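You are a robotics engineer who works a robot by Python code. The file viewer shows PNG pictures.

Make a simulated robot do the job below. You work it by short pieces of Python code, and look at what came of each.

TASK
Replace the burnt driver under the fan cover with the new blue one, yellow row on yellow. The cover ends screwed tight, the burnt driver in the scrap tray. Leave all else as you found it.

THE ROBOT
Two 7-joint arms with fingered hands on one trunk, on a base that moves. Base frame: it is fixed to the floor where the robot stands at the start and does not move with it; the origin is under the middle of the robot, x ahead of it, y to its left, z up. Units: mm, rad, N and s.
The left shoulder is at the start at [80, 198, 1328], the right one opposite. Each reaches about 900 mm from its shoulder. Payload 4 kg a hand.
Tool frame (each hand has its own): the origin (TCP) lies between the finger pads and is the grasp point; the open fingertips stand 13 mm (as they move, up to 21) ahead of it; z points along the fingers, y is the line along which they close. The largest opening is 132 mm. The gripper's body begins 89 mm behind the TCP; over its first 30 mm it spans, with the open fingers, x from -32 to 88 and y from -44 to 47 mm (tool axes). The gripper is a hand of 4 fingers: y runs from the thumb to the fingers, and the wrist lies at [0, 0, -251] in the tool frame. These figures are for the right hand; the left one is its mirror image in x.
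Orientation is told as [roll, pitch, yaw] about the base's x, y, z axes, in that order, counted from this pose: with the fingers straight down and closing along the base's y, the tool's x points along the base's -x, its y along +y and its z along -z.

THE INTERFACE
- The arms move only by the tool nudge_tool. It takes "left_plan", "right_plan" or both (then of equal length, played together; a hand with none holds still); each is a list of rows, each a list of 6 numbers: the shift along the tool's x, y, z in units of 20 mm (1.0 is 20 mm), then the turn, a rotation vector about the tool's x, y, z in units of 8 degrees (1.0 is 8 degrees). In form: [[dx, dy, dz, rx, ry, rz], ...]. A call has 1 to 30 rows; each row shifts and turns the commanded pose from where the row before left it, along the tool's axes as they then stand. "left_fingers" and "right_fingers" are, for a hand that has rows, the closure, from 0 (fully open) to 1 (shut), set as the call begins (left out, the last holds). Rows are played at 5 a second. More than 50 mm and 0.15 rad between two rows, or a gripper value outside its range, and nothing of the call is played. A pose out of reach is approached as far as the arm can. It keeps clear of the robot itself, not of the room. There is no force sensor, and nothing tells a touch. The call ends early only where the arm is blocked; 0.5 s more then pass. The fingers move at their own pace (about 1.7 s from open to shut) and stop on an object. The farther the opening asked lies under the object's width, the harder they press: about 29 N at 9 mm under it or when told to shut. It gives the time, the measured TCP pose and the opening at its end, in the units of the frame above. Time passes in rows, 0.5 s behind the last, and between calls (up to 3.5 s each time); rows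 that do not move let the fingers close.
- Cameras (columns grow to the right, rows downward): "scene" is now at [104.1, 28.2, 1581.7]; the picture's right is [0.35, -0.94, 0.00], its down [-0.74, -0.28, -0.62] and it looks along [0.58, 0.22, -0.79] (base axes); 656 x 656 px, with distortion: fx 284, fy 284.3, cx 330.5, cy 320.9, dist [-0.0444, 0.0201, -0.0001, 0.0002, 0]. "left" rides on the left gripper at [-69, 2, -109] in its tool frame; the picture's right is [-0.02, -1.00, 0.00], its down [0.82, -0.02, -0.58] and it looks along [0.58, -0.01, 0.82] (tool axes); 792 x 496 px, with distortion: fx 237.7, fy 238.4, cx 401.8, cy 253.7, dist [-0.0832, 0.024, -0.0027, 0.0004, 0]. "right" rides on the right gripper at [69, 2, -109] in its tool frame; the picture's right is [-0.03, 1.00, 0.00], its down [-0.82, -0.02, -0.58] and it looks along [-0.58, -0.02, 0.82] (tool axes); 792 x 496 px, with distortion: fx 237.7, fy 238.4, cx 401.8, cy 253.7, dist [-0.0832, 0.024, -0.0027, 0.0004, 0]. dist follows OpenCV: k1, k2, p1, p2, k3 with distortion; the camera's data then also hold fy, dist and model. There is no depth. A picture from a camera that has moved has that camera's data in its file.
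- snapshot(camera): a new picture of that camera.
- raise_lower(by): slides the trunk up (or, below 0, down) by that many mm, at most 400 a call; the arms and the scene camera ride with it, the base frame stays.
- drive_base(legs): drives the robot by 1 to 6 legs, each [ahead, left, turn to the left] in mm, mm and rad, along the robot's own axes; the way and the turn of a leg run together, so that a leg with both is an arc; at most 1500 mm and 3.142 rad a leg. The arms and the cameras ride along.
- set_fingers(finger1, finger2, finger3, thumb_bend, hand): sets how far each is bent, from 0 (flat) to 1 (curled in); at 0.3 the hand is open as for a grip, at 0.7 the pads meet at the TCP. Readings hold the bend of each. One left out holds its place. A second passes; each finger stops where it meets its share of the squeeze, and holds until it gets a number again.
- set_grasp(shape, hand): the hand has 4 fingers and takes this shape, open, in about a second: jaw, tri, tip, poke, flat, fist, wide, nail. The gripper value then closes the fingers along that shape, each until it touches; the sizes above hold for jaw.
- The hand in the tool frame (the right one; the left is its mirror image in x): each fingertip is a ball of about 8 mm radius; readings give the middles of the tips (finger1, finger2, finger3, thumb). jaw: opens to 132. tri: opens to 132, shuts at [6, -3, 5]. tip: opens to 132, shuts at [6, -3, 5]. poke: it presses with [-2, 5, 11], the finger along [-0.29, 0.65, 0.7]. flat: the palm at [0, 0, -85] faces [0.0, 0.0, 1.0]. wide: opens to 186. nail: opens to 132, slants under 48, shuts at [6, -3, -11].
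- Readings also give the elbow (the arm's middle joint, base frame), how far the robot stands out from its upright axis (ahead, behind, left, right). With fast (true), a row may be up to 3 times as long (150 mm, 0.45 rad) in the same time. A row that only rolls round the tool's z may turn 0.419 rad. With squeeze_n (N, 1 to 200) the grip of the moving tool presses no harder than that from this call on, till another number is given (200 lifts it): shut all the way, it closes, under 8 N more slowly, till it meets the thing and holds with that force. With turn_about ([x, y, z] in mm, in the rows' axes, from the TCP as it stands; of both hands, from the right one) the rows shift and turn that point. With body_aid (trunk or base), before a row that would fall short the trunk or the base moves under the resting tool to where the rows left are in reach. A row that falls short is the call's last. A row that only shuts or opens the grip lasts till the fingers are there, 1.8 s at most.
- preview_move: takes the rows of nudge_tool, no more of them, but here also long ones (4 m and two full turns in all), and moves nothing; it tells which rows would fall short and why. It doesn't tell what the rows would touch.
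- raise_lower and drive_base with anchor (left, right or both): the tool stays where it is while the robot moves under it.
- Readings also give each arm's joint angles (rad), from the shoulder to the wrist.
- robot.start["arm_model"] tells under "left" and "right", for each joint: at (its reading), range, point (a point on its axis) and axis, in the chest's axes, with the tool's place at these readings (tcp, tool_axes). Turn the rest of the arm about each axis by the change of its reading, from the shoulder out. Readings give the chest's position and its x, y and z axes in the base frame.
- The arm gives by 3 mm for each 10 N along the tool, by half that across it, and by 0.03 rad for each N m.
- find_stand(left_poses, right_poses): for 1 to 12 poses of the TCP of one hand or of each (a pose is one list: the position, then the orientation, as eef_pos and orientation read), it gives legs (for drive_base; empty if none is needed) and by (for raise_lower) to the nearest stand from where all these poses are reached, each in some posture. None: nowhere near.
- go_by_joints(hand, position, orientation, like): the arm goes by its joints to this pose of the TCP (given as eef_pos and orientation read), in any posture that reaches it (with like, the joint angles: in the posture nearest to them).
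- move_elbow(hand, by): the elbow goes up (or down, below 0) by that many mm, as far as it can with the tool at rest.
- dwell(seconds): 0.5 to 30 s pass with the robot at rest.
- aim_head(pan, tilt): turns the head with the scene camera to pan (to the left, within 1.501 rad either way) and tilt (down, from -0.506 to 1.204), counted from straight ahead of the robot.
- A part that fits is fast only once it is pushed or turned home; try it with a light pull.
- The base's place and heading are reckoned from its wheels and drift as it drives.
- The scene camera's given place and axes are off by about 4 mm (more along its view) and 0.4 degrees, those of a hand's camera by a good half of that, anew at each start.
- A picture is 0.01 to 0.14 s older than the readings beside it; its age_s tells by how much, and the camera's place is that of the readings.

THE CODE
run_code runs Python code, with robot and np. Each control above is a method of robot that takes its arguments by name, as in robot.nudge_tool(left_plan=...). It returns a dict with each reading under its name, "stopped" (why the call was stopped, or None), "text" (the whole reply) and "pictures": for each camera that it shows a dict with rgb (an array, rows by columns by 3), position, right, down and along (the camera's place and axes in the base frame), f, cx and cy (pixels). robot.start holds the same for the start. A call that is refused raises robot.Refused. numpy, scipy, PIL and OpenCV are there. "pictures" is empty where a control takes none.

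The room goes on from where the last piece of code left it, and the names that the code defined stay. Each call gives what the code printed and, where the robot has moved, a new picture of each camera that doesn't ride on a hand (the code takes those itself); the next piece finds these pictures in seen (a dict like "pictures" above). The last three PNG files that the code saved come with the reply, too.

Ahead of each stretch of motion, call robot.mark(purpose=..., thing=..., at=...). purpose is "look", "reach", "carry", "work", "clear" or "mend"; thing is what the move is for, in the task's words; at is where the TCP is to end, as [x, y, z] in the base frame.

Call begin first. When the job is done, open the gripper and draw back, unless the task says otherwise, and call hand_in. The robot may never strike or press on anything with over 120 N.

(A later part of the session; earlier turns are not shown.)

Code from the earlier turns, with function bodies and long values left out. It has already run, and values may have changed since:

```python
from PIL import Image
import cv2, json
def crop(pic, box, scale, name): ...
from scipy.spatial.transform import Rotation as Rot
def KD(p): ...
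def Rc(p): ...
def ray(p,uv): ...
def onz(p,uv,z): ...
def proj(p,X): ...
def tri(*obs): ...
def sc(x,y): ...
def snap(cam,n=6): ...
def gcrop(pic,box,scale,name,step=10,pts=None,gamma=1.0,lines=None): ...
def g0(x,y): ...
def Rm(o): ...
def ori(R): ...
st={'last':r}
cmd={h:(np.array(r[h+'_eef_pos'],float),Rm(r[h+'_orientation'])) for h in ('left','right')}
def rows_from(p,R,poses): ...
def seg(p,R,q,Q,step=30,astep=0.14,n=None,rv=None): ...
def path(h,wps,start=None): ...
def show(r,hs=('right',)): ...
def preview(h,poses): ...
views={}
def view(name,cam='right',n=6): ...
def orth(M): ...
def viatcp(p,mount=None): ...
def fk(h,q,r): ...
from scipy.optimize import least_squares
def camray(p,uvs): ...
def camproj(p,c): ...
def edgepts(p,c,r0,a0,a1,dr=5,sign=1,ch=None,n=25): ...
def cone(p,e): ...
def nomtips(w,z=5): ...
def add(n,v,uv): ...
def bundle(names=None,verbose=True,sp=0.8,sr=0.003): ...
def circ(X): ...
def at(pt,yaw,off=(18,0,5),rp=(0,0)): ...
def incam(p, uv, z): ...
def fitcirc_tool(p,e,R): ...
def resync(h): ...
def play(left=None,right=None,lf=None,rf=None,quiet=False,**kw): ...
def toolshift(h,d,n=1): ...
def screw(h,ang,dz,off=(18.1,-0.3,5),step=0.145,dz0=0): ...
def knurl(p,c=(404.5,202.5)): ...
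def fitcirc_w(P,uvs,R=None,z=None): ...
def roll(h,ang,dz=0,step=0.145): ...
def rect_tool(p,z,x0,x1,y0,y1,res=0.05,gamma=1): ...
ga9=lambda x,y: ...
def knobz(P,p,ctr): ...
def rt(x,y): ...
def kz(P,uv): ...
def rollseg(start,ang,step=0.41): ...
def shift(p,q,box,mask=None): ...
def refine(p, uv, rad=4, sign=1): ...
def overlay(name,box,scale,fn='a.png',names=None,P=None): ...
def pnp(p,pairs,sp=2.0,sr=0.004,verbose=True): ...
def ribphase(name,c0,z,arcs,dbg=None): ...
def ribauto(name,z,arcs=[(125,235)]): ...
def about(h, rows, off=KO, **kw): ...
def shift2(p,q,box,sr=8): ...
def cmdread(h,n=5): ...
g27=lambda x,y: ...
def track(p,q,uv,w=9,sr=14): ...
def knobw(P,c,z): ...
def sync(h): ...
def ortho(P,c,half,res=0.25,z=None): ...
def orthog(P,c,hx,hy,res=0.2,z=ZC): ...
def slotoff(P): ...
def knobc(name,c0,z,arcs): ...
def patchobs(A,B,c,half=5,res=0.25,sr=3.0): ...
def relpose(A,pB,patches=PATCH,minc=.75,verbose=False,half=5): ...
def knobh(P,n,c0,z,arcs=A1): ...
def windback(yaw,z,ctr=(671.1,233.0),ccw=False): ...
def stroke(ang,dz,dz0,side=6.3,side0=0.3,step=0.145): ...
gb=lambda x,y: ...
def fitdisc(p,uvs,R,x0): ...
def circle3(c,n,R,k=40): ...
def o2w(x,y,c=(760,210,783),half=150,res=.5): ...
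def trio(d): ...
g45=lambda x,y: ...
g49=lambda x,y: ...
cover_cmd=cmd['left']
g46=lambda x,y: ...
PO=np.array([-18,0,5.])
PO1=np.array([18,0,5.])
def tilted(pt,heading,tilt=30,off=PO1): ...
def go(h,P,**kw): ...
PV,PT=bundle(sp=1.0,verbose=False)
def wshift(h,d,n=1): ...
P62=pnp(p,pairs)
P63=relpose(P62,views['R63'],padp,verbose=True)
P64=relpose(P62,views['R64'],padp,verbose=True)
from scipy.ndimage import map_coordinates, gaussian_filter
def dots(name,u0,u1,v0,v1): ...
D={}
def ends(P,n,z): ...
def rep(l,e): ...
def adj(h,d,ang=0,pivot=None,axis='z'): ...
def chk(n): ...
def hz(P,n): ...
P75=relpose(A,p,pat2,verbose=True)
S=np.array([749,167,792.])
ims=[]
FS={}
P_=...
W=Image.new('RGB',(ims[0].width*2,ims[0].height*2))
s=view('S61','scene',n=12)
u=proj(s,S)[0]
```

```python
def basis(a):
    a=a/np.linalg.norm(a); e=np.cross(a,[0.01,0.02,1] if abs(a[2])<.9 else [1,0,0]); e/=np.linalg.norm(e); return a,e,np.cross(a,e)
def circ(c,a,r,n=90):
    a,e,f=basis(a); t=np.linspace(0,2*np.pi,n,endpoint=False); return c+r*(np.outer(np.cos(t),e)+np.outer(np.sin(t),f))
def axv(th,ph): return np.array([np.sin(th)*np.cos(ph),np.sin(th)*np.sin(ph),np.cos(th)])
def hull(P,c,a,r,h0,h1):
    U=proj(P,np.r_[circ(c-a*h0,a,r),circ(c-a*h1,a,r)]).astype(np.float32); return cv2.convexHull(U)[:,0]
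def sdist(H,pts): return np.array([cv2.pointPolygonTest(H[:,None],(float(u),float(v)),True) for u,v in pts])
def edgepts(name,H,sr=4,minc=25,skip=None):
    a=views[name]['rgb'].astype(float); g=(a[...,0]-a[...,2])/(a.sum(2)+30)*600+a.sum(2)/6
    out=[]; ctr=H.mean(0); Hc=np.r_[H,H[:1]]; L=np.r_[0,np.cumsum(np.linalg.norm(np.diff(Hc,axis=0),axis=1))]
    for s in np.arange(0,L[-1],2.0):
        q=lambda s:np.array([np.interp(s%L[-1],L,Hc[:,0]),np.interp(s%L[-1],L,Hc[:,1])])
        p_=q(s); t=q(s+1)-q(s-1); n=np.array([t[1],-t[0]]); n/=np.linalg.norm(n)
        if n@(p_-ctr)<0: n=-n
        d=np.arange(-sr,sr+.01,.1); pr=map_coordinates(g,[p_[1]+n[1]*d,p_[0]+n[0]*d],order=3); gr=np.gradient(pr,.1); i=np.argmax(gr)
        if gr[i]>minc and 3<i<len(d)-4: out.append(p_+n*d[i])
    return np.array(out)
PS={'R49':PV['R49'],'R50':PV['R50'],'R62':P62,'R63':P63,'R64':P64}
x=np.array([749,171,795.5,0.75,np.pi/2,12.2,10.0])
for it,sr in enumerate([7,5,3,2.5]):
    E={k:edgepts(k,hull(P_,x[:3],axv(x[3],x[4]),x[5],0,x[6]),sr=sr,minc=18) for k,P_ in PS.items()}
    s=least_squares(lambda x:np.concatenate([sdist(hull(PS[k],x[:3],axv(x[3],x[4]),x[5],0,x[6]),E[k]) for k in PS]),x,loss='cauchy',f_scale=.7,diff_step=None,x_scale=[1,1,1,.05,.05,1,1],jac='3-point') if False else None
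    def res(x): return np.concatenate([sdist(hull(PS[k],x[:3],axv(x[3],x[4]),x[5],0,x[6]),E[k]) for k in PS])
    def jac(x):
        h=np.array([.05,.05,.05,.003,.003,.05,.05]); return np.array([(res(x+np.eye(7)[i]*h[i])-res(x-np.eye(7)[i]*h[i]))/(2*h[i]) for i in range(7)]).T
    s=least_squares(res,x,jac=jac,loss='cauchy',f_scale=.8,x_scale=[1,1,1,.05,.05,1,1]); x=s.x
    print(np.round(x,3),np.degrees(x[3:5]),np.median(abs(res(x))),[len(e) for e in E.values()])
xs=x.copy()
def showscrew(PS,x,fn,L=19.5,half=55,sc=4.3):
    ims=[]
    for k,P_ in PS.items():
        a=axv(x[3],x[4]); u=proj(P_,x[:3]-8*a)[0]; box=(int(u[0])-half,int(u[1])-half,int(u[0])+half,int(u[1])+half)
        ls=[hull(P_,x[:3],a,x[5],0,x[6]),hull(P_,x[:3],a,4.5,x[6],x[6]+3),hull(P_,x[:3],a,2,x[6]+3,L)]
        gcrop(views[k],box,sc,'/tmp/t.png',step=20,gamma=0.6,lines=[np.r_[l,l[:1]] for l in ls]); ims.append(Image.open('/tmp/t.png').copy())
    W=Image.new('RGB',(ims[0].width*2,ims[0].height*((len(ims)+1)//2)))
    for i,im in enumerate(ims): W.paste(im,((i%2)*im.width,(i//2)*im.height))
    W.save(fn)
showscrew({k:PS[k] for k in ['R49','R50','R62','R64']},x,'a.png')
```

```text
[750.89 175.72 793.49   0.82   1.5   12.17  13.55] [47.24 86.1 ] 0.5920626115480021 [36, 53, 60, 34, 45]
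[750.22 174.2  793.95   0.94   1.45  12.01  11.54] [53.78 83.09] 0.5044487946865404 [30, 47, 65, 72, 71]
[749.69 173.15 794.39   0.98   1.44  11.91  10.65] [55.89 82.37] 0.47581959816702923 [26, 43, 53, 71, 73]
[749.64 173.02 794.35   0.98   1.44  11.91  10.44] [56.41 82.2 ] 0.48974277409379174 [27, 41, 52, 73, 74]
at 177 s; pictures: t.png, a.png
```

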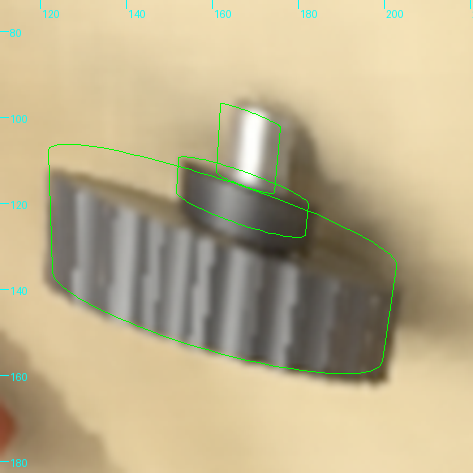

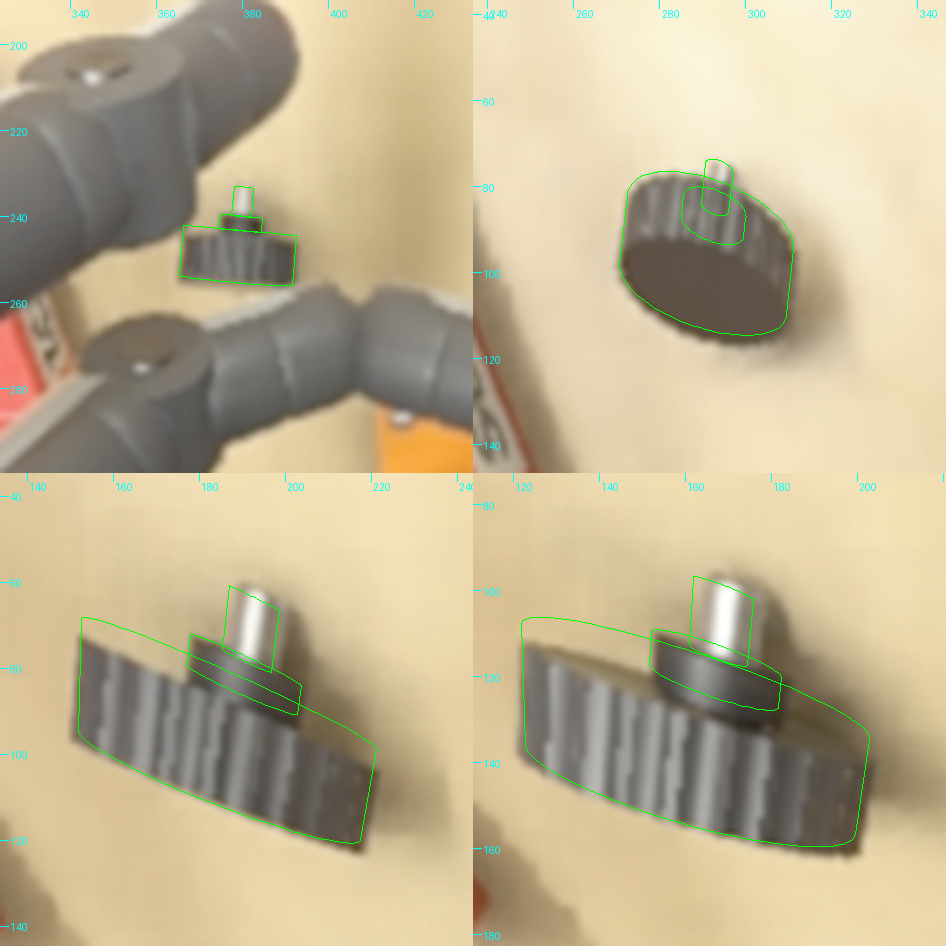

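```python
f1=gcrop(views['R62'],(140,50,235,135),10,'a.png',step=10,gamma=0.7)
f2=gcrop(views['R64'],(112,88,212,172),10,'b.png',step=10,gamma=0.7)
f3=gcrop(views['R50'],(262,66,322,126),15,'c.png',step=10,gamma=0.7)
```

```text
at 177 s; pictures: a.png, b.png, c.png
```

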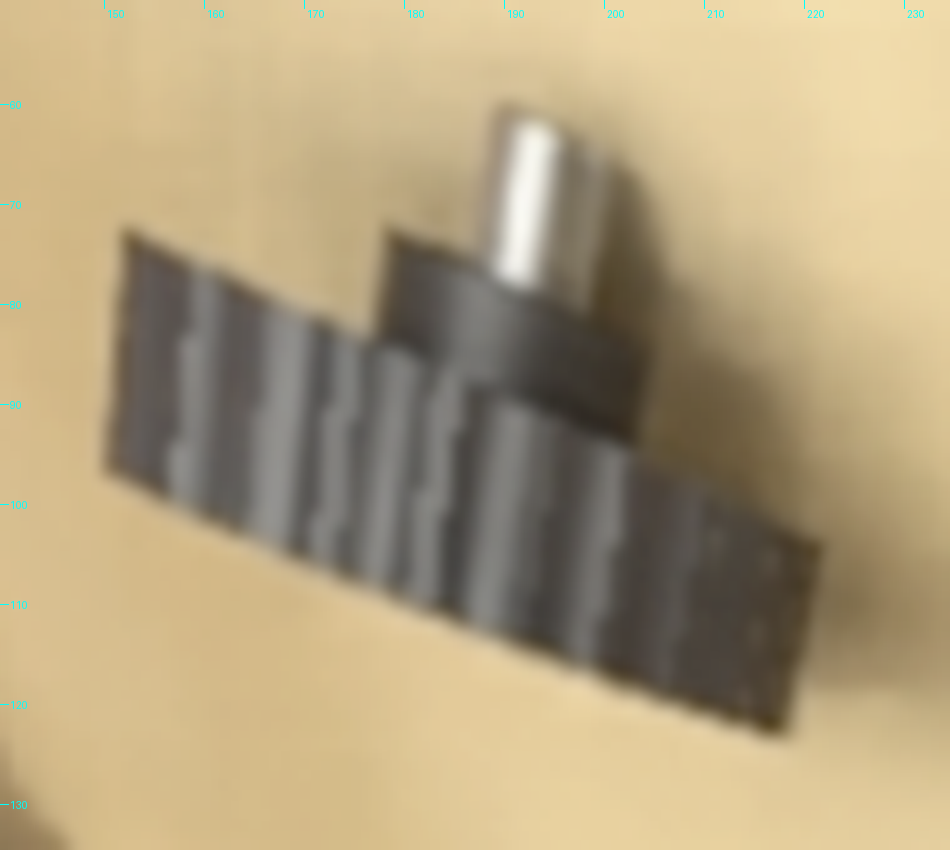

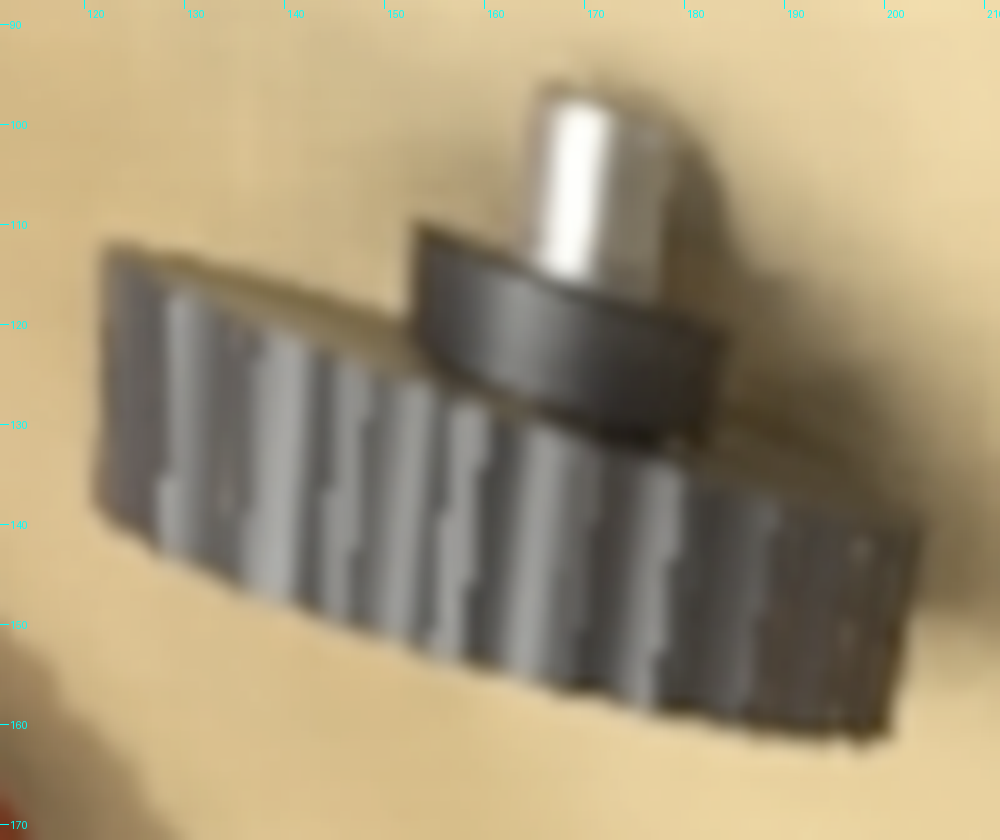

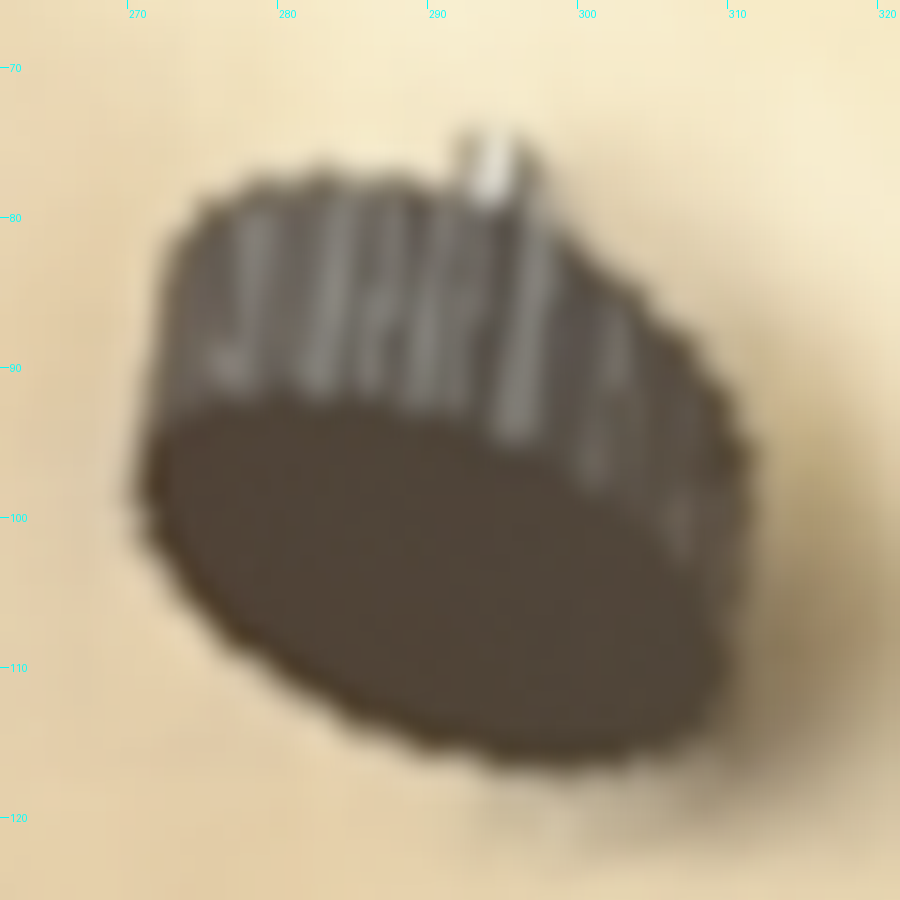

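```python
OB={'R62':{0:[f1(*q) for q in [(104,470),(180,512),(270,552),(380,594),(490,636),(590,674),(700,712),(785,742)]],
           1:[f1(*q) for q in [(125,229),(205,267),(290,306),(400,351),(520,401),(620,446),(700,482),(824,542)]],
           2:[f1(*q) for q in [(385,224),(450,253),(520,288),(580,314),(652,350)]],
           3:[f1(*q) for q in [(497,101),(540,120),(612,152)]]},
    'R64':{0:[f2(*q) for q in [(94,500),(170,556),(260,598),(390,650),(520,685),(640,712),(760,740),(885,740)]],
           1:[f2(*q) for q in [(104,246),(185,292),(290,338),(410,380),(540,425),(660,462),(760,500),(922,528),(290,282),(370,306)]],
           2:[f2(*q) for q in [(415,220),(480,248),(565,280),(640,303),(732,332)]],
           3:[f2(*q) for q in [(535,88),(585,100),(675,122)]]},
    'R50':{0:[f3(*q) for q in [(135,490),(160,565),(230,645),(330,710),(450,755),(570,770),(680,752),(728,680),(690,580),(600,497),(510,447),(410,415),(310,402),(220,405),(160,428)]],
           1:[f3(*q) for q in [(165,270),(205,207),(260,180),(330,168),(400,178),(570,240),(640,295),(700,355),(755,450)]],
           3:[f3(*q) for q in [(458,130),(500,128),(540,160)]]}}
def cdist(P,c,a,r,pts):
    U=proj(P,circ(c,a,r,240)); pts=np.array(pts); A_=U; B_=np.roll(U,-1,0); d=B_-A_
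    t=np.clip(((pts[:,None]-A_)*d).sum(2)/(d*d).sum(1),0,1); return np.linalg.norm(pts[:,None]-(A_+t[...,None]*d),axis=2).min(1)
def res(x):
    a=axv(x[3],x[4]); R_,H,Rs,Hs,rk,L=x[5:11]; o=[]
    for j,(k,ob) in enumerate(OB.items()):
        c=x[:3]+x[11+3*j:14+3*j]
        for i,(r,h) in enumerate([(R_,0),(R_,H),(Rs,H+Hs),(rk,L)]):
            if i in ob: o.append(cdist(PS[k],c-a*h,a,r,ob[i])/.4)
    return np.r_[np.concatenate(o),x[11:]/.5,(R_-12.1)/.2,(rk-2)/.2]
x0=np.r_[749.6,173,794.3,.85,1.45,12.1,9,4.5,3,2,19,np.zeros(9)]
s=least_squares(res,x0,x_scale=np.r_[1,1,1,.05,.05,np.ones(15)],loss='soft_l1'); x=s.x; xs=x.copy()
print(np.round(x,2),np.degrees(x[3:5]),np.sqrt(np.mean(res(x)**2)))
a=axv(x[3],x[4]); print('low rim',circ(x[:3]-a*x[6],a,x[5])[:,2].min(),'low tip',circ(x[:3]-a*x[10],a,x[9])[:,2].min())
showscrew({k:PS[k] for k in ['R49','R50','R62','R64']},x,'a.png',L=x[10])
```

```text
[748.87 172.86 796.42   0.87   1.46  12.2    9.74   4.93   4.98   2.06  21.41   0.03  -0.12   0.16  -0.23  -0.28   0.19   0.19   0.51  -0.43] [49.92 83.46] 0.9155021438086967
low rim 780.8190781930422 low tip 781.0605127679429
at 177 s; pictures: t.png, a.png
```

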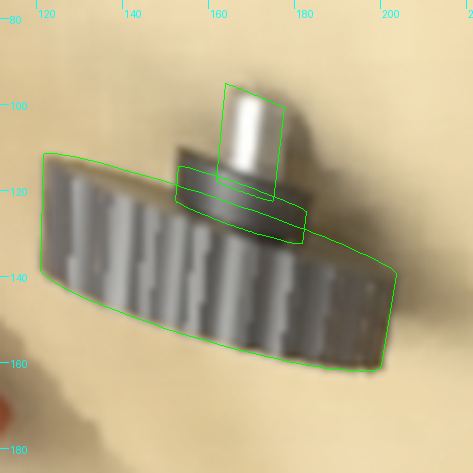

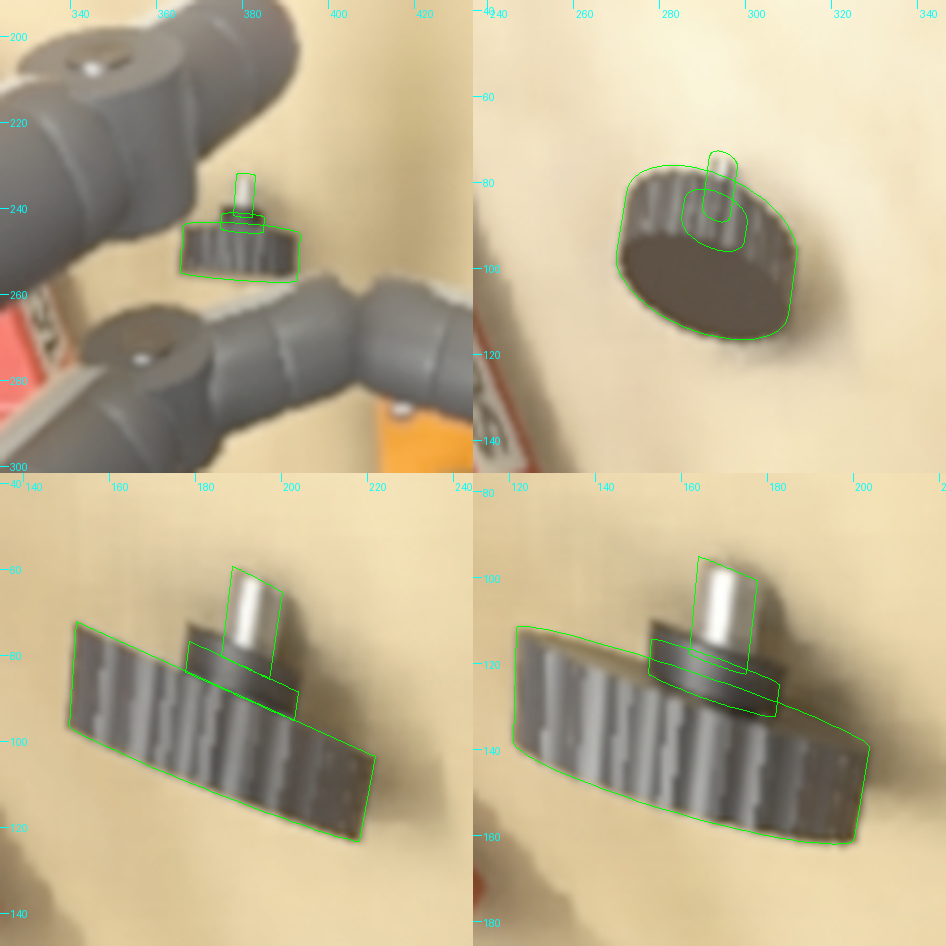

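```python
aS=axv(xs[3],xs[4]); cS=xs[:3].copy(); azS=np.degrees(xs[4]); thS=np.degrees(xs[3])
pin=cS-3.5*aS
qa,Qa=tilted(pin,azS-90,-thS,off=PO)
print(qa,ori(Qa),Qa[:,2],-aS)
Qb=Qa@Rot.from_rotvec([0,0,np.pi]).as_matrix(); qb=pin-Qb@np.array(PO1)
p0,R0=cmd['right']
def prev(P):
    rows=[[float(v) for v in row] for row in rows_from(*cmd['right'],P)]
    return robot.preview_move(right_plan=rows)['text']
up=(p0+np.array([0,-6,32]),R0,dict(n=2))
Pa=path('right',[up,(qa+40*aS+np.array([0,0,10]),Qa),(qa,Qa,dict(n=2))]); print(len(Pa),prev(Pa))
print(robot.find_stand(right_poses=[[float(v) for v in np.r_[qa,ori(Qa)]]])['text'])
print(robot.find_stand(right_poses=[[float(v) for v in np.r_[qb,ori(Qb)]]])['text'])
```

```text
[747.68 162.48 811.16] [-0.    0.87  1.46] [-0.09 -0.76 -0.64] [-0.09 -0.76 -0.64]
14 right hand would fall short: row 12 (row 12: the arm is stretched; short by 13.0 mm and 0.122 rad; the last pose is in reach with the trunk moved by -50.0 mm; with body_aid the robot looks for a place from which the rows are in reach)
right fingertips at the last pose, as now bent (base frame): [[723.0, 150.0, 821.0], [727.0, 173.0, 794.0], [772.0, 168.0, 794.0], [771.0, 144.0, 822.0]]
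legs: [[150.0, 75.0, 0.0]]
by: 0.0
legs: [[150.0, 75.0, 0.0]]
by: 0.0
at 177 s; pictures: scene
```

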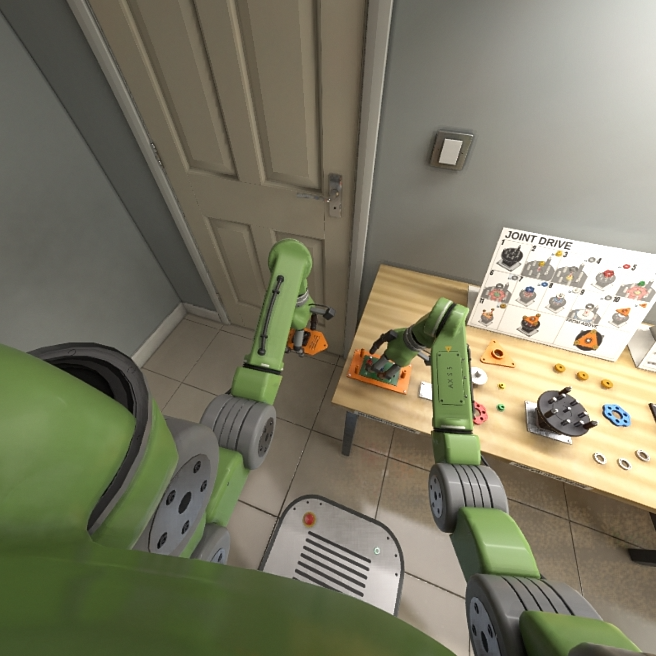

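```python
AM=robot.start['arm_model']
def fk(h,q):
    m=AM[h]; T=np.eye(4); pts=[]
    for i in range(7):
        a=np.array(m['axis'][i]); a/=np.linalg.norm(a); p=np.array(m['point'][i]); M=Rot.from_rotvec(a*(q[i]-m['at'][i])).as_matrix()
        pts.append(T[:3,:3]@p+T[:3,3])
        X=np.eye(4); X[:3,:3]=M; X[:3,3]=p-M@p; T=T@X
    return T[:3,:3]@np.array(m['tcp'])+T[:3,3],T[:3,:3]@np.array(m['tool_axes']).T,np.array(pts)
l=st['last']; CH=np.array([153.5,260.8,1239.5]); CR=np.array(l['chest axes']).T
for h in ('left','right'):
    p_,R_,pts=fk(h,l[h+'_joint angles']); print(h,CH+CR@p_,l[h+'_eef_pos'],ori(CR@R_), CH+CR@pts[3],l[h+'_elbow'])
def ik(h,p,R,q0,dz=0):
    lo,hi=np.array(AM[h]['range']).T; ch=CH+[0,0,dz]
    def r(q):
        a,B,_=fk(h,q); return np.r_[(ch+CR@a-p),300*Rot.from_matrix(CR@B@R.T).as_rotvec(),1.0*(q-q0)]
    s=least_squares(r,np.clip(q0,lo+1e-3,hi-1e-3),bounds=(lo,hi)); return s.x,np.linalg.norm(r(s.x)[:6])
def ikpath(h,P,dz=0,q=None):
    q=np.array(st['last'][h+'_joint angles']) if q is None else q; worst=0
    for p_,R_ in P: q,e=ik(h,p_,R_,q,dz); worst=max(worst,e)
    return q,worst
for dz in (0,-50,-80,-110):
    q1,e=ikpath('right',Pa,dz); print(dz,'pick',np.round(q1,2),round(e,1),np.round(CH+[0,0,dz]+fk('right',q1)[2][3:]).tolist())
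    q2,e=ikpath('right',path('right',[at([670.9,233.3,836],1.57,off=PO)],start=(qa,Qa)),dz,q1); print('   knob',np.round(q2,2),round(e,1))
    q3,e=ikpath('left',path('left',[([669,298,880],[0,0,-1.53]),([669,298,826],[0,0,-1.53])]),dz); print('   cover',np.round(q3,2),round(e,1))
```

```text
left [626.31 510.15 891.7 ] [628.7, 511.7, 888.2] [ 0.   -0.   -1.53] [ 337.02  471.17 1045.68] [337.7, 470.7, 1041.5]
right [667.65 310.94 825.84] [670.0, 312.0, 825.0] [-0.01 -0.47  1.6 ] [384.86 109.32 970.04] [382.2, 107.2, 970.5]
0 pick [-0.5   1.16 -0.21  0.33  1.66  2.22 -0.15] 19.4 [[505.0, 212.0, 1105.0], [578.0, 252.0, 1043.0], [752.0, 348.0, 984.0], [748.0, 295.0, 937.0]]
   knob [-0.34  0.18  0.65  1.21  1.92  2.78 -0.88] 0.0
   cover [-0.34 -0.03  1.15  0.72  0.86 -2.33  1.25] 0.0
-50 pick [-0.5   1.23 -0.21  0.33  1.55  2.36 -0.3 ] 7.5 [[512.0, 216.0, 1077.0], [589.0, 258.0, 1021.0], [767.0, 355.0, 976.0], [761.0, 302.0, 930.0]]
   knob [-0.34  0.08  1.03  0.95  1.84  2.86 -0.96] 0.0
   cover [-0.34 -0.01  1.23  0.73  1.02 -2.54  1.41] 2.7
-80 pick [-0.5   1.06  0.    0.45  1.31  2.62 -0.61] 1.6 [[504.0, 211.0, 1028.0], [588.0, 257.0, 986.0], [770.0, 356.0, 974.0], [764.0, 303.0, 929.0]]
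   knob [-0.34  0.05  1.24  0.77  1.84  2.86 -0.96] 0.0
   cover [-0.34  0.    1.31  0.68  1.11 -2.65  1.5 ] 24.1
-110 pick [-0.5   0.98  0.34  0.19  1.32  2.61 -0.6 ] 0.0 [[504.0, 211.0, 1029.0], [588.0, 257.0, 987.0], [770.0, 356.0, 974.0], [764.0, 303.0, 929.0]]
   knob [-0.34  0.06  1.41  0.59  1.84  2.86 -0.96] 0.0
   cover [-0.34  0.02  1.42  0.58  1.17 -2.73  1.56] 44.8
at 177 s; pictures: none, as the robot has not moved
```

```python
LP=np.array([18.,0,5]); LP1=np.array([-18.,0,5])   # left: finger2/3 pair, thumb pair
Ql=Qb.copy(); ql=pin-Ql@LP; print(ql,ori(Ql),Ql[:,0])
Pc=path('left',[([669,298,865],[0,0,-1.54]),([669,298,826],[0,0,-1.54])])
for dz in (0,40,80):
    q1,e=ikpath('left',Pc,dz); print(dz,'cover',np.round(q1,2),round(e,1))
    P2=path('left',[([669,298,860],None),(ql+35*aS+np.array([0,0,15]),Ql),(ql,Ql)],start=Pc[-1])
    q2,e=ikpath('left',P2,dz,q1); print('   pick',np.round(q2,2),round(e,1),np.round(CH+[0,0,dz]+fk('left',q2)[2][3:]).tolist())
    P3=path('left',[(ql+[0,0,30],Ql),at([670.9,233.3,860],-1.57,off=LP),at([670.9,233.3,836],-1.57,off=LP)],start=P2[-1])
    q3,e=ikpath('left',P3,dz,q2); print('   knob',np.round(q3,2),round(e,1))
    q=q3
    for yaw in np.arange(-1.57,2.6,.8):
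        q,e=ik('left',*at([670.9,233.3,836],yaw,off=LP),q,dz); print('      ',round(yaw,2),np.round(q,2),round(e,1))
```

```text
[747.68 162.48 811.16] [ 0.   -0.87 -1.68] [ 0.07  0.64 -0.77]
0 cover [-0.34 -0.03  1.14  0.73  0.86 -2.33  1.24] 0.0
   pick [-0.19  0.53  0.49  0.45  1.41 -1.75  0.51] 0.0 [[475.0, 412.0, 1039.0], [567.0, 395.0, 994.0], [770.0, 356.0, 974.0], [764.0, 303.0, 929.0]]
   knob [-0.5   0.16  1.08  0.59  0.84 -2.29  1.34] 0.0
       -1.57 [-0.5   0.16  1.08  0.59  0.84 -2.29  1.34] 0.0
       -0.77 [-0.48  0.19  1.13  0.44  0.78 -2.2   2.06] 0.0
       0.03 [-0.45  0.18  1.23  0.31  0.74 -2.13  2.79] 0.0
       0.83 [-0.29 -0.13  1.65  0.03  0.64 -1.69  3.  ] 95.2
       1.63 [-0.06 -0.37  1.66  0.03  0.84 -1.23  3.  ] 235.9
       2.43 [-0.3  -0.75  1.66  0.03  1.41 -0.25  3.  ] 320.7
40 cover [-0.34 -0.01  1.02  0.76  0.78 -2.21  1.16] 0.0
   pick [-0.19  0.64  0.3   0.4   1.38 -1.64  0.36] 0.0 [[485.0, 410.0, 1077.0], [571.0, 394.0, 1020.0], [770.0, 356.0, 974.0], [764.0, 303.0, 929.0]]
   knob [-0.5   0.17  0.95  0.64  0.77 -2.18  1.27] 0.0
       -1.57 [-0.5   0.17  0.95  0.64  0.77 -2.18  1.27] 0.0
       -0.77 [-0.48  0.2   1.    0.5   0.72 -2.11  2.  ] 0.0
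       0.03 [-0.45  0.18  1.09  0.39  0.69 -2.05  2.74] 0.0
       0.83 [-0.3  -0.06  1.51  0.03  0.62 -1.63  3.  ] 84.4
       1.63 [-0.07 -0.43  1.66  0.03  0.82 -1.15  3.  ] 220.2
       2.43 [-0.3  -0.78  1.66  0.03  1.4  -0.23  3.  ] 301.5
80 cover [-0.34  0.01  0.92  0.75  0.7  -2.07  1.08] 0.0
   pick [-0.19  1.   -0.2   0.33  1.36 -1.46  0.11] 0.9 [[513.0, 404.0, 1138.0], [585.0, 391.0, 1064.0], [769.0, 357.0, 975.0], [763.0, 303.0, 930.0]]
   knob [-0.5   0.33  0.41  1.04  0.8  -2.24  1.31] 0.0
       -1.57 [-0.5   0.33  0.41  1.04  0.8  -2.24  1.31] 0.0
       -0.77 [-0.48  0.34  0.47  0.94  0.77 -2.19  2.05] 0.0
       0.03 [-0.45  0.31  0.56  0.87  0.75 -2.16  2.81] 0.0
       0.83 [-0.32  0.02  1.35  0.03  0.58 -1.57  3.  ] 73.8
       1.63 [-0.09 -0.49  1.66  0.03  0.79 -1.08  3.  ] 206.7
       2.43 [-0.31 -0.82  1.66  0.03  1.4  -0.22  3.  ] 284.6
at 177 s; pictures: none, as the robot has not moved
```

```python
sync('left'); print('left cmd',cmd['left'][0],ori(cmd['left'][1]), cover_cmd[0], ori(cover_cmd[1]))
pc,Rcv=cover_cmd
M=Rot.from_euler('z',-0.010).as_matrix(); pv=np.array([667.5,357.2,0])
pcT=pv+M@(np.array([669.33,297.73,826.08])-pv); RcT=M@Rcv; print(pcT,ori(RcT))
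p0,R0=cmd['right']
Pr=path('right',[(p0+[0,-3,16],R0,dict(n=1)),(p0+[0,-16,32],R0,dict(n=1)),([669,150,858],R0,dict(n=5)),([668,98,842],R0,dict(n=3))])
pl,Rl=cmd['left']
Pl=[cmd['left']]+path('left',[([662,340,872],RcT,dict(n=7)),(pcT+[0,10,32],RcT,dict(n=2)),(pcT+[0,0,13],RcT,dict(n=2))])
print(preview('right',Pr)); print(preview('left',Pl))
for i in range(len(Pl)): print(np.round(Pl[i][0]),np.round(Pr[min(i,len(Pr)-1)][0]))
```

```text
left cmd [628.74 510.85 889.57] [-0.   -0.   -1.53] [669.   297.97 825.8 ] [ 0.    0.   -1.53]
[668.74 297.71 826.08] [ 0.    0.   -1.54]
every row is in reach
right fingertips at the last pose, as now bent (base frame): [[645.0, 83.0, 828.0], [646.0, 115.0, 845.0], [692.0, 116.0, 845.0], [693.0, 84.0, 828.0]]
left hand would fall short: row 8, 9, 10, 11, 12 (row 8: the arm would meet the other arm; short by 4.0 mm and 0.0 rad; the last pose is in reach with the trunk moved by -150.0 mm; with body_aid the robot looks for a place from which the rows are in reach)
left fingertips at the last pose, as now bent (base frame): [[709.0, 281.0, 834.0], [709.0, 317.0, 834.0], [626.0, 315.0, 833.0], [627.0, 279.0, 833.0]]
[629. 511. 890.] [669. 309. 840.]
[633. 486. 887.] [669. 296. 856.]
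[638. 462. 885.] [669. 267. 856.]
[643. 438. 882.] [669. 237. 857.]
[648. 413. 880.] [669. 208. 857.]
[652. 389. 877.] [669. 179. 858.]
[657. 364. 875.] [669. 150. 858.]
[662. 340. 872.] [669. 133. 853.]
[665. 324. 865.] [668. 115. 847.]
[669. 308. 858.] [668.  98. 842.]
[669. 303. 849.] [668.  98. 842.]
[669. 298. 839.] [668.  98. 842.]
at 177 s; pictures: scene
```

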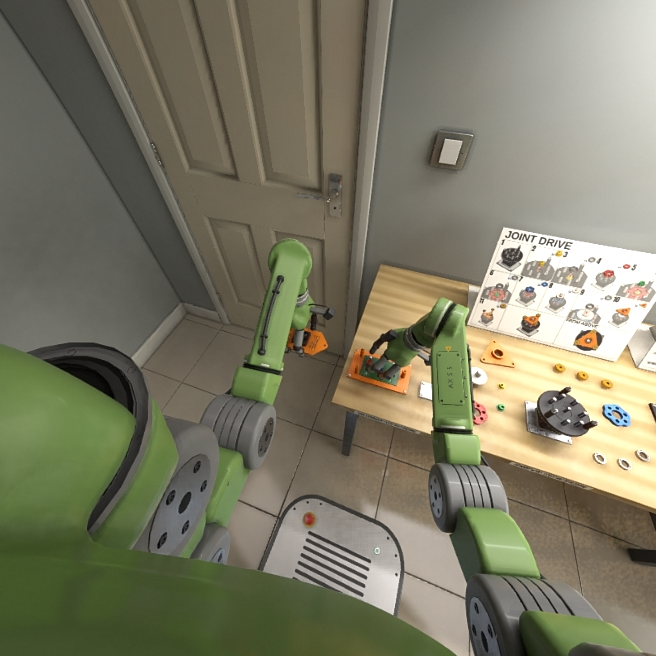

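```python
def go2(Pl,Pr,**kw):
    n=max(len(Pl),len(Pr)); Pl=Pl+[Pl[-1]]*(n-len(Pl)); Pr=Pr+[Pr[-1]]*(n-len(Pr))
    rows=lambda h,P:[[float(v) for v in row] for row in rows_from(*cmd[h],P)]
    t=robot.preview_move(left_plan=rows('left',Pl),right_plan=rows('right',Pr))['text']
    if not t.startswith('every row'): print('NOT PLAYED',t); return None
    return play(left=Pl,right=Pr,**kw)
robot.mark(purpose="carry",thing="fan cover",at=[float(v) for v in pcT])
r=go2(Pl,Pr)
if r:
    p=view('L7','left',n=12); gcrop(p,(300,40,520,340),3.2,'a.png',step=20)
    p=view('R76',n=12); gcrop(p,(300,180,520,400),4,'b.png',step=20)
```

```text
t 180.1 stopped None
left [668.5, 298.6, 840.3] [0.006, 0.002, -1.537] w 66.7 bend [0.5, 0.5, 0.5, 0.49] 
 tips [[-17.4, 39.1, 4.9], [18.6, 41.3, 4.5], [18.3, -42.0, 5.2], [-18.7, -41.7, 5.7]] 
 q [-0.349, -0.066, 1.234, 0.695, 0.876, -2.36, 1.267] elbow [378.4, 400.6, 1039.6] 
 cmd [668.74 297.71 839.08] [0.0, 0.0, -1.54]
right [667.4, 97.6, 840.9] [-0.005, -0.475, 1.597] w 31.7 bend [0.61, 0.61, 0.61, 0.6] 
 tips [[18.1, 24.2, 5.7], [-18.0, 22.8, 5.4], [-17.8, -23.2, 5.5], [18.6, -23.7, 5.1]] 
 q [0.175, -0.01, 0.846, 1.122, 2.541, 2.662, -1.112] elbow [373.2, 35.7, 986.4] 
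 cmd [668.  98. 842.] [0.0, -0.471, 1.594]
at 180 s; pictures: scene, a.png, b.png
```

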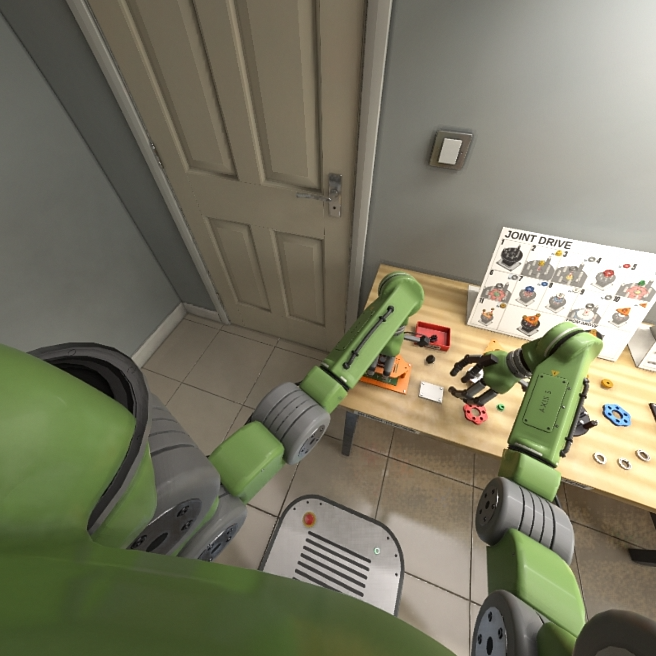

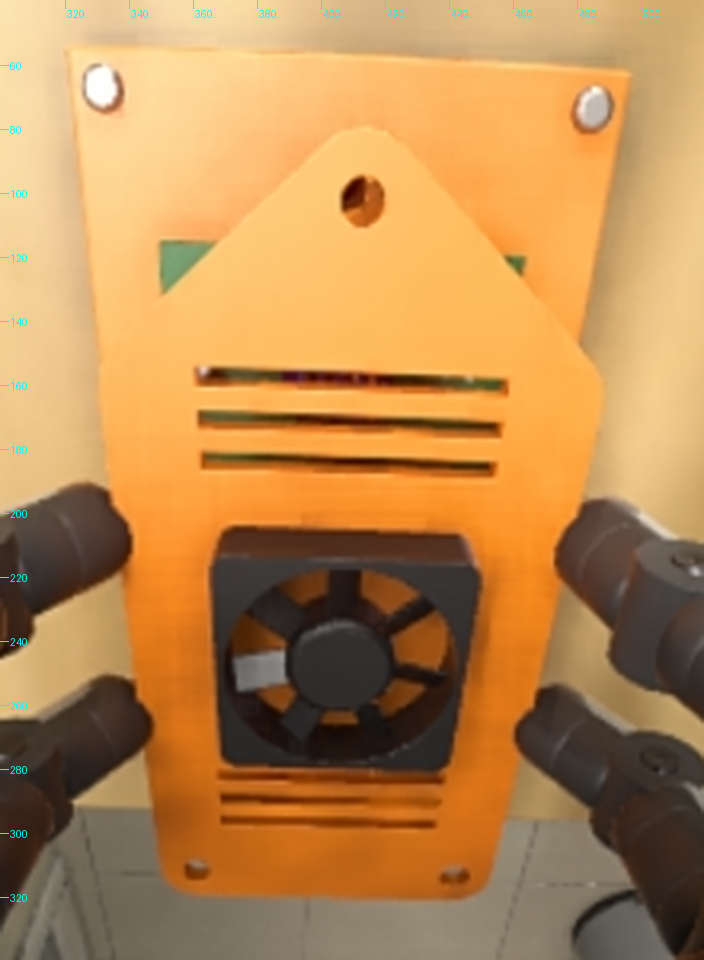

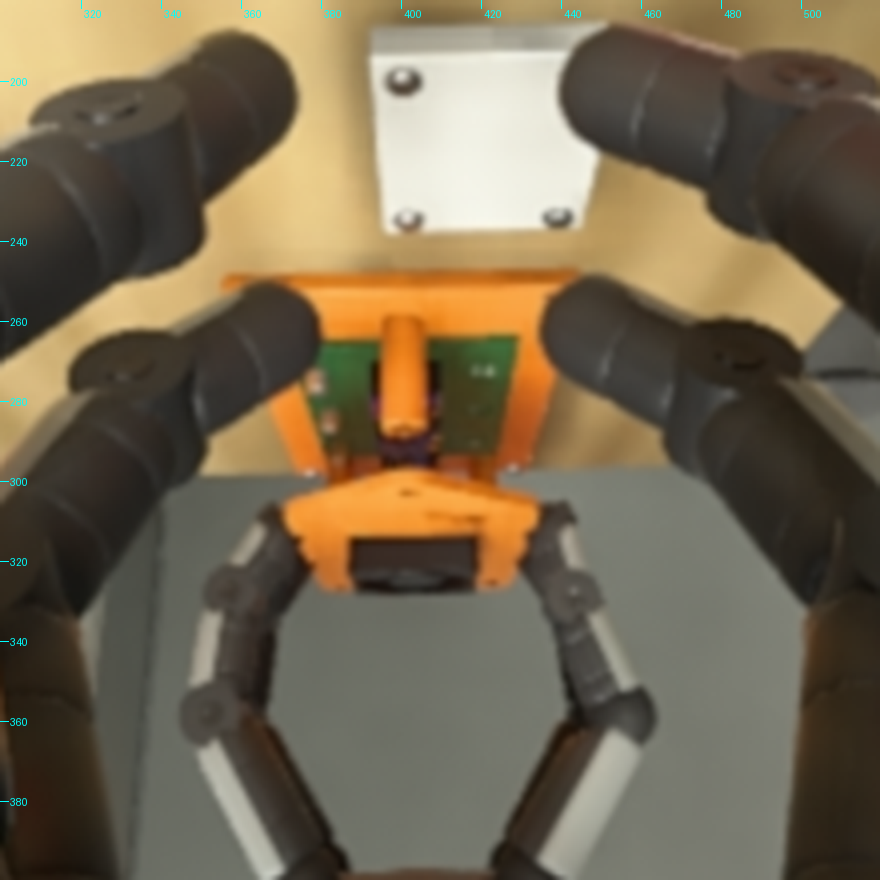

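```python
for k in ['scr br','scr fr','base br','base fr','pcb br','pcb fr','post','hole','pinF','pinB','pad bl','pad fl','pad s bl','pad s fl']: print(k,np.round(PT[k],2))
bp=[PT[k] for k in ['scr br','scr fr','base br','base fr','pcb br','pcb fr','pad bl','pad fl','pad s bl','pad s fl']]
AL=PV['L2']
PL4=relpose(AL,views['L4'],bp,verbose=True)
PL5=relpose(PL4,views['L5'],bp,verbose=True)
PL7=relpose(PL4,views['L7'],bp,verbose=True)
print(shift2(views['L4'],views['L7'],(385,205,435,280),3), shift2(views['L4'],views['L7'],(395,76,430,93),3))
def coverpts(P):  # hole and pin holes, fixed in the tool frame as in L4
    return np.array([P['tcp']+P['R']@(PL4['R'].T@(X-PL4['tcp'])) for X in CP])
CP=[onz(PL4,(413.1,102.3),821.6),onz(PL4,(361,311.2),821.6),onz(PL4,(441.6,313.1),821.6)]
for P_ in (PL4,PL5,PL7): print(np.round(coverpts(P_),2).tolist())
gcrop(views['L4'],(345,295,460,325),8,'a.png'); gcrop(views['L7'],(345,295,460,325),8,'b.png'); gcrop(views['L7'],(393,82,433,122),16,'c.png',step=5,pts=proj(PL7,[PT['post']]))
```

```text
scr br [713.15 221.05 786.71]
scr fr [629.34 218.69 786.39]
base br [719.08 215.65 784.9 ]
base fr [623.61 213.01 785.25]
pcb br [704.34 244.1  787.59]
pcb fr [636.77 242.41 787.27]
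post [670.91 233.24 815.98]
hole [672.9  232.86 822.44]
pinF [639.39 356.39 821.99]
pinB [695.59 358.03 821.95]
pad bl [675.08 182.04 787.97]
pad fl [629.35 180.75 787.67]
pad s bl [669.35 176.12 788.73]
pad s fl [635.49 175.22 789.36]
pnp tcp [670.46 298.43 825.91] [-0.0004, -0.0029, -1.527] corr [ 1.16 -0.17 -0.49] res [0.13 0.06 0.13 0.11 0.09]
pnp tcp [669.75 298.51 835.1 ] [-0.0005, -0.0033, -1.5286] corr [ 0.75  1.11 -0.2 ] res [0.12 0.26 0.16 0.33 0.41 1.36]
pnp tcp [668.17 299.03 839.27] [0.0049, 0.0025, -1.5349] corr [-0.33  0.43 -1.03] res [0.21 0.2  0.21 0.31 0.37]
[-0.08  0.04] [0.05 0.31]
[[671.67, 233.38, 821.6], [696.1, 358.28, 821.6], [640.0, 355.96, 821.6]]
[[670.85, 233.46, 830.81], [695.5, 358.32, 830.76], [639.4, 356.09, 830.76]]
[[668.88, 234.0, 834.6], [694.31, 358.7, 835.42], [638.2, 356.83, 835.12]]
at 180 s; pictures: a.png, b.png, c.png
```

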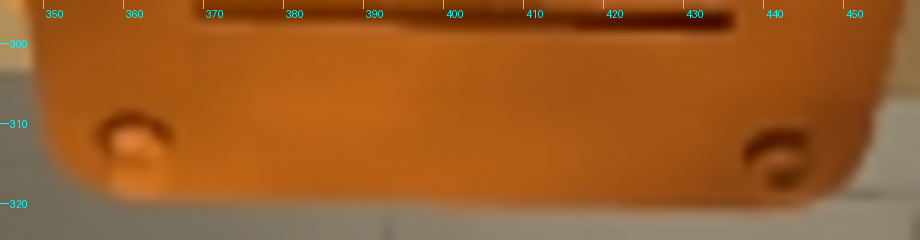

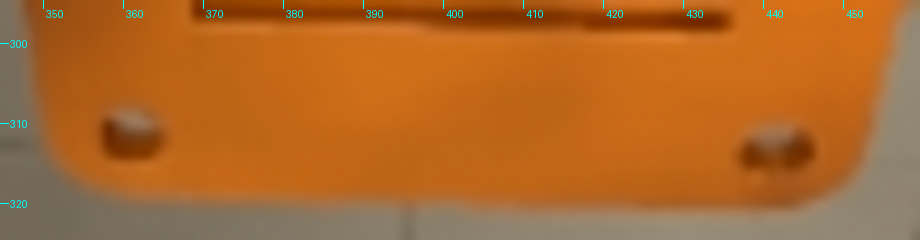

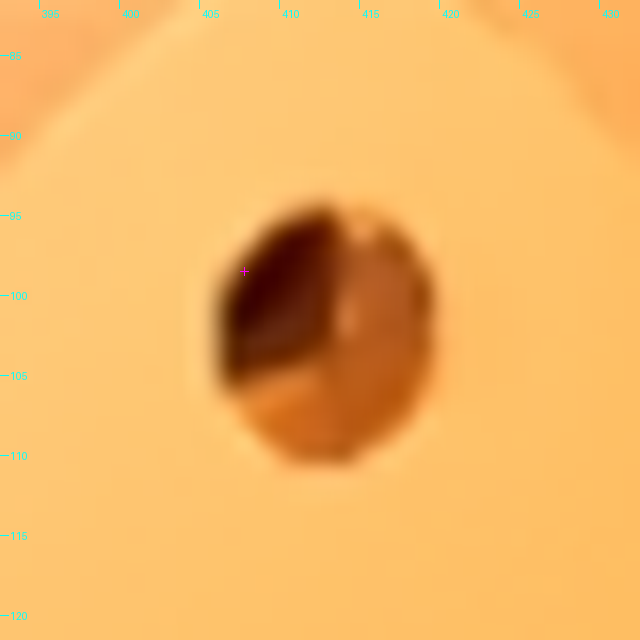

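```python
pl,Rl=cmd['left']
q=pl+np.array([1.7,-0.6,-4.5]); Q=Rot.from_euler('z',0.003).as_matrix()@Rl
r=go('left',path('left',[(q,Q,dict(n=2))]))
def cchk(n):
    p=view(n,'left',n=12); P=relpose(PL4,p,bp,verbose=True); print(np.round(coverpts(P),2).tolist(),shift2(views['L4'],p,(385,205,435,280),3))
    gcrop(p,(345,295,460,325),8,'b.png'); gcrop(p,(393,82,433,122),12,'c.png',step=5,pts=proj(P,[PT['post']])); return P
PL8=cchk('L8')
```

```text
t 180.8 stopped None
left [669.6, 295.8, 832.9] [0.006, 0.002, -1.537] w 66.7 bend [0.5, 0.5, 0.5, 0.49] 
 tips [[-17.4, 39.1, 4.9], [18.6, 41.3, 4.5], [18.3, -42.0, 5.2], [-18.7, -41.7, 5.7]] 
 q [-0.349, -0.049, 1.21, 0.691, 0.862, -2.34, 1.255] elbow [380.6, 401.7, 1037.5] 
 cmd [670.44 297.11 834.58] [0.0, 0.0, -1.537]
pnp tcp [670.34 297.71 833.51] [0.0057, 0.0013, -1.5359] corr [0.74 1.91 0.61] res [0.19 0.13 0.18 0.48 0.48 0.99]
[[670.99, 232.67, 828.91], [696.55, 357.35, 829.62], [640.43, 355.53, 829.27]] [-0.12  0.03]
at 181 s; pictures: scene, b.png, c.png
```

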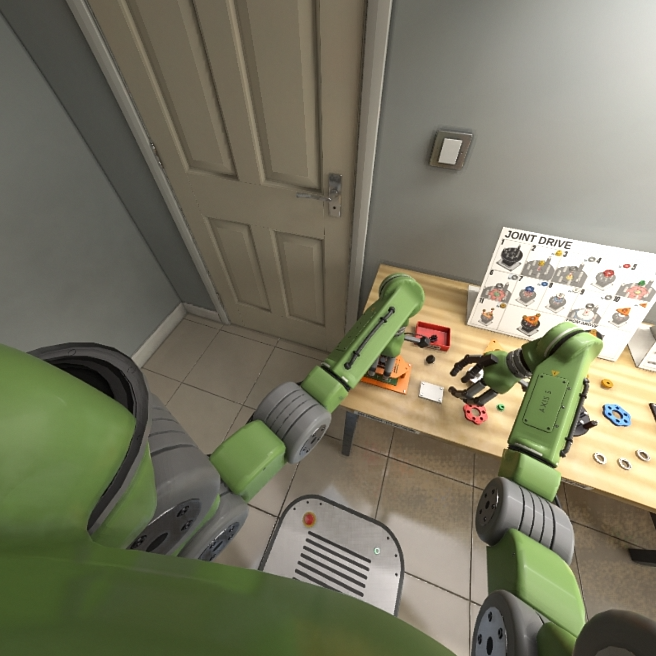

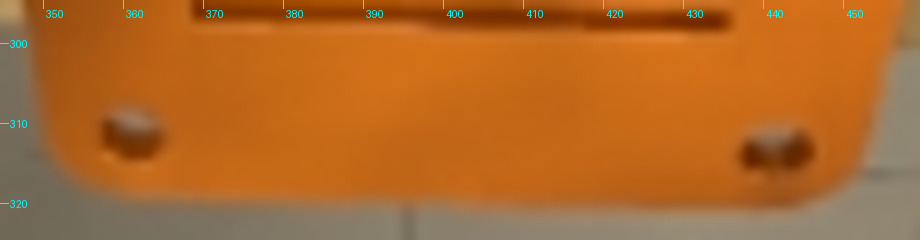

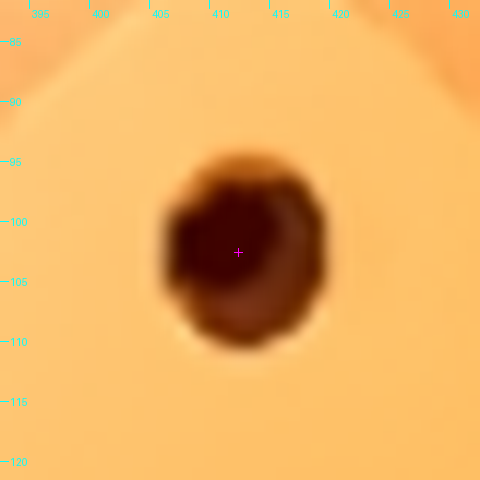

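```python
pl,Rl=cmd['left']
Q=Rot.from_euler('z',0.003).as_matrix()@Rl
r=go('left',path('left',[(pl+np.array([-0.4,0.65,-1.5]),Q,dict(n=1)),(pl+np.array([-0.4,0.65,-8.8]),Q,dict(n=3))]))
PL9=cchk('L9')
p=view('R77',n=12); gcrop(p,(360,255,450,325),10,'a.png',step=10)
```

```text
t 182.1 stopped None
left [669.7, 298.7, 825.9] [0.006, 0.002, -1.537] w 66.6 bend [0.5, 0.5, 0.5, 0.49] 
 tips [[-17.4, 39.1, 4.9], [18.6, 41.3, 4.5], [18.3, -42.0, 5.2], [-18.7, -41.7, 5.7]] 
 q [-0.347, -0.049, 1.18, 0.719, 0.859, -2.337, 1.25] elbow [381.6, 404.0, 1030.4] 
 cmd [670.04 297.76 825.78] [0.0, 0.0, -1.534]
pnp tcp [670.14 298.72 825.36] [0.0054, 0.0026, -1.5357] corr [ 0.44  0.02 -0.54] res [0.25 0.25 0.21 0.13 0.62 0.32]
[[670.8, 233.68, 820.68], [696.32, 358.37, 821.53], [640.21, 356.54, 821.21]] [-0.01  0.15]
at 182 s; pictures: scene, b.png, c.png, a.png
```

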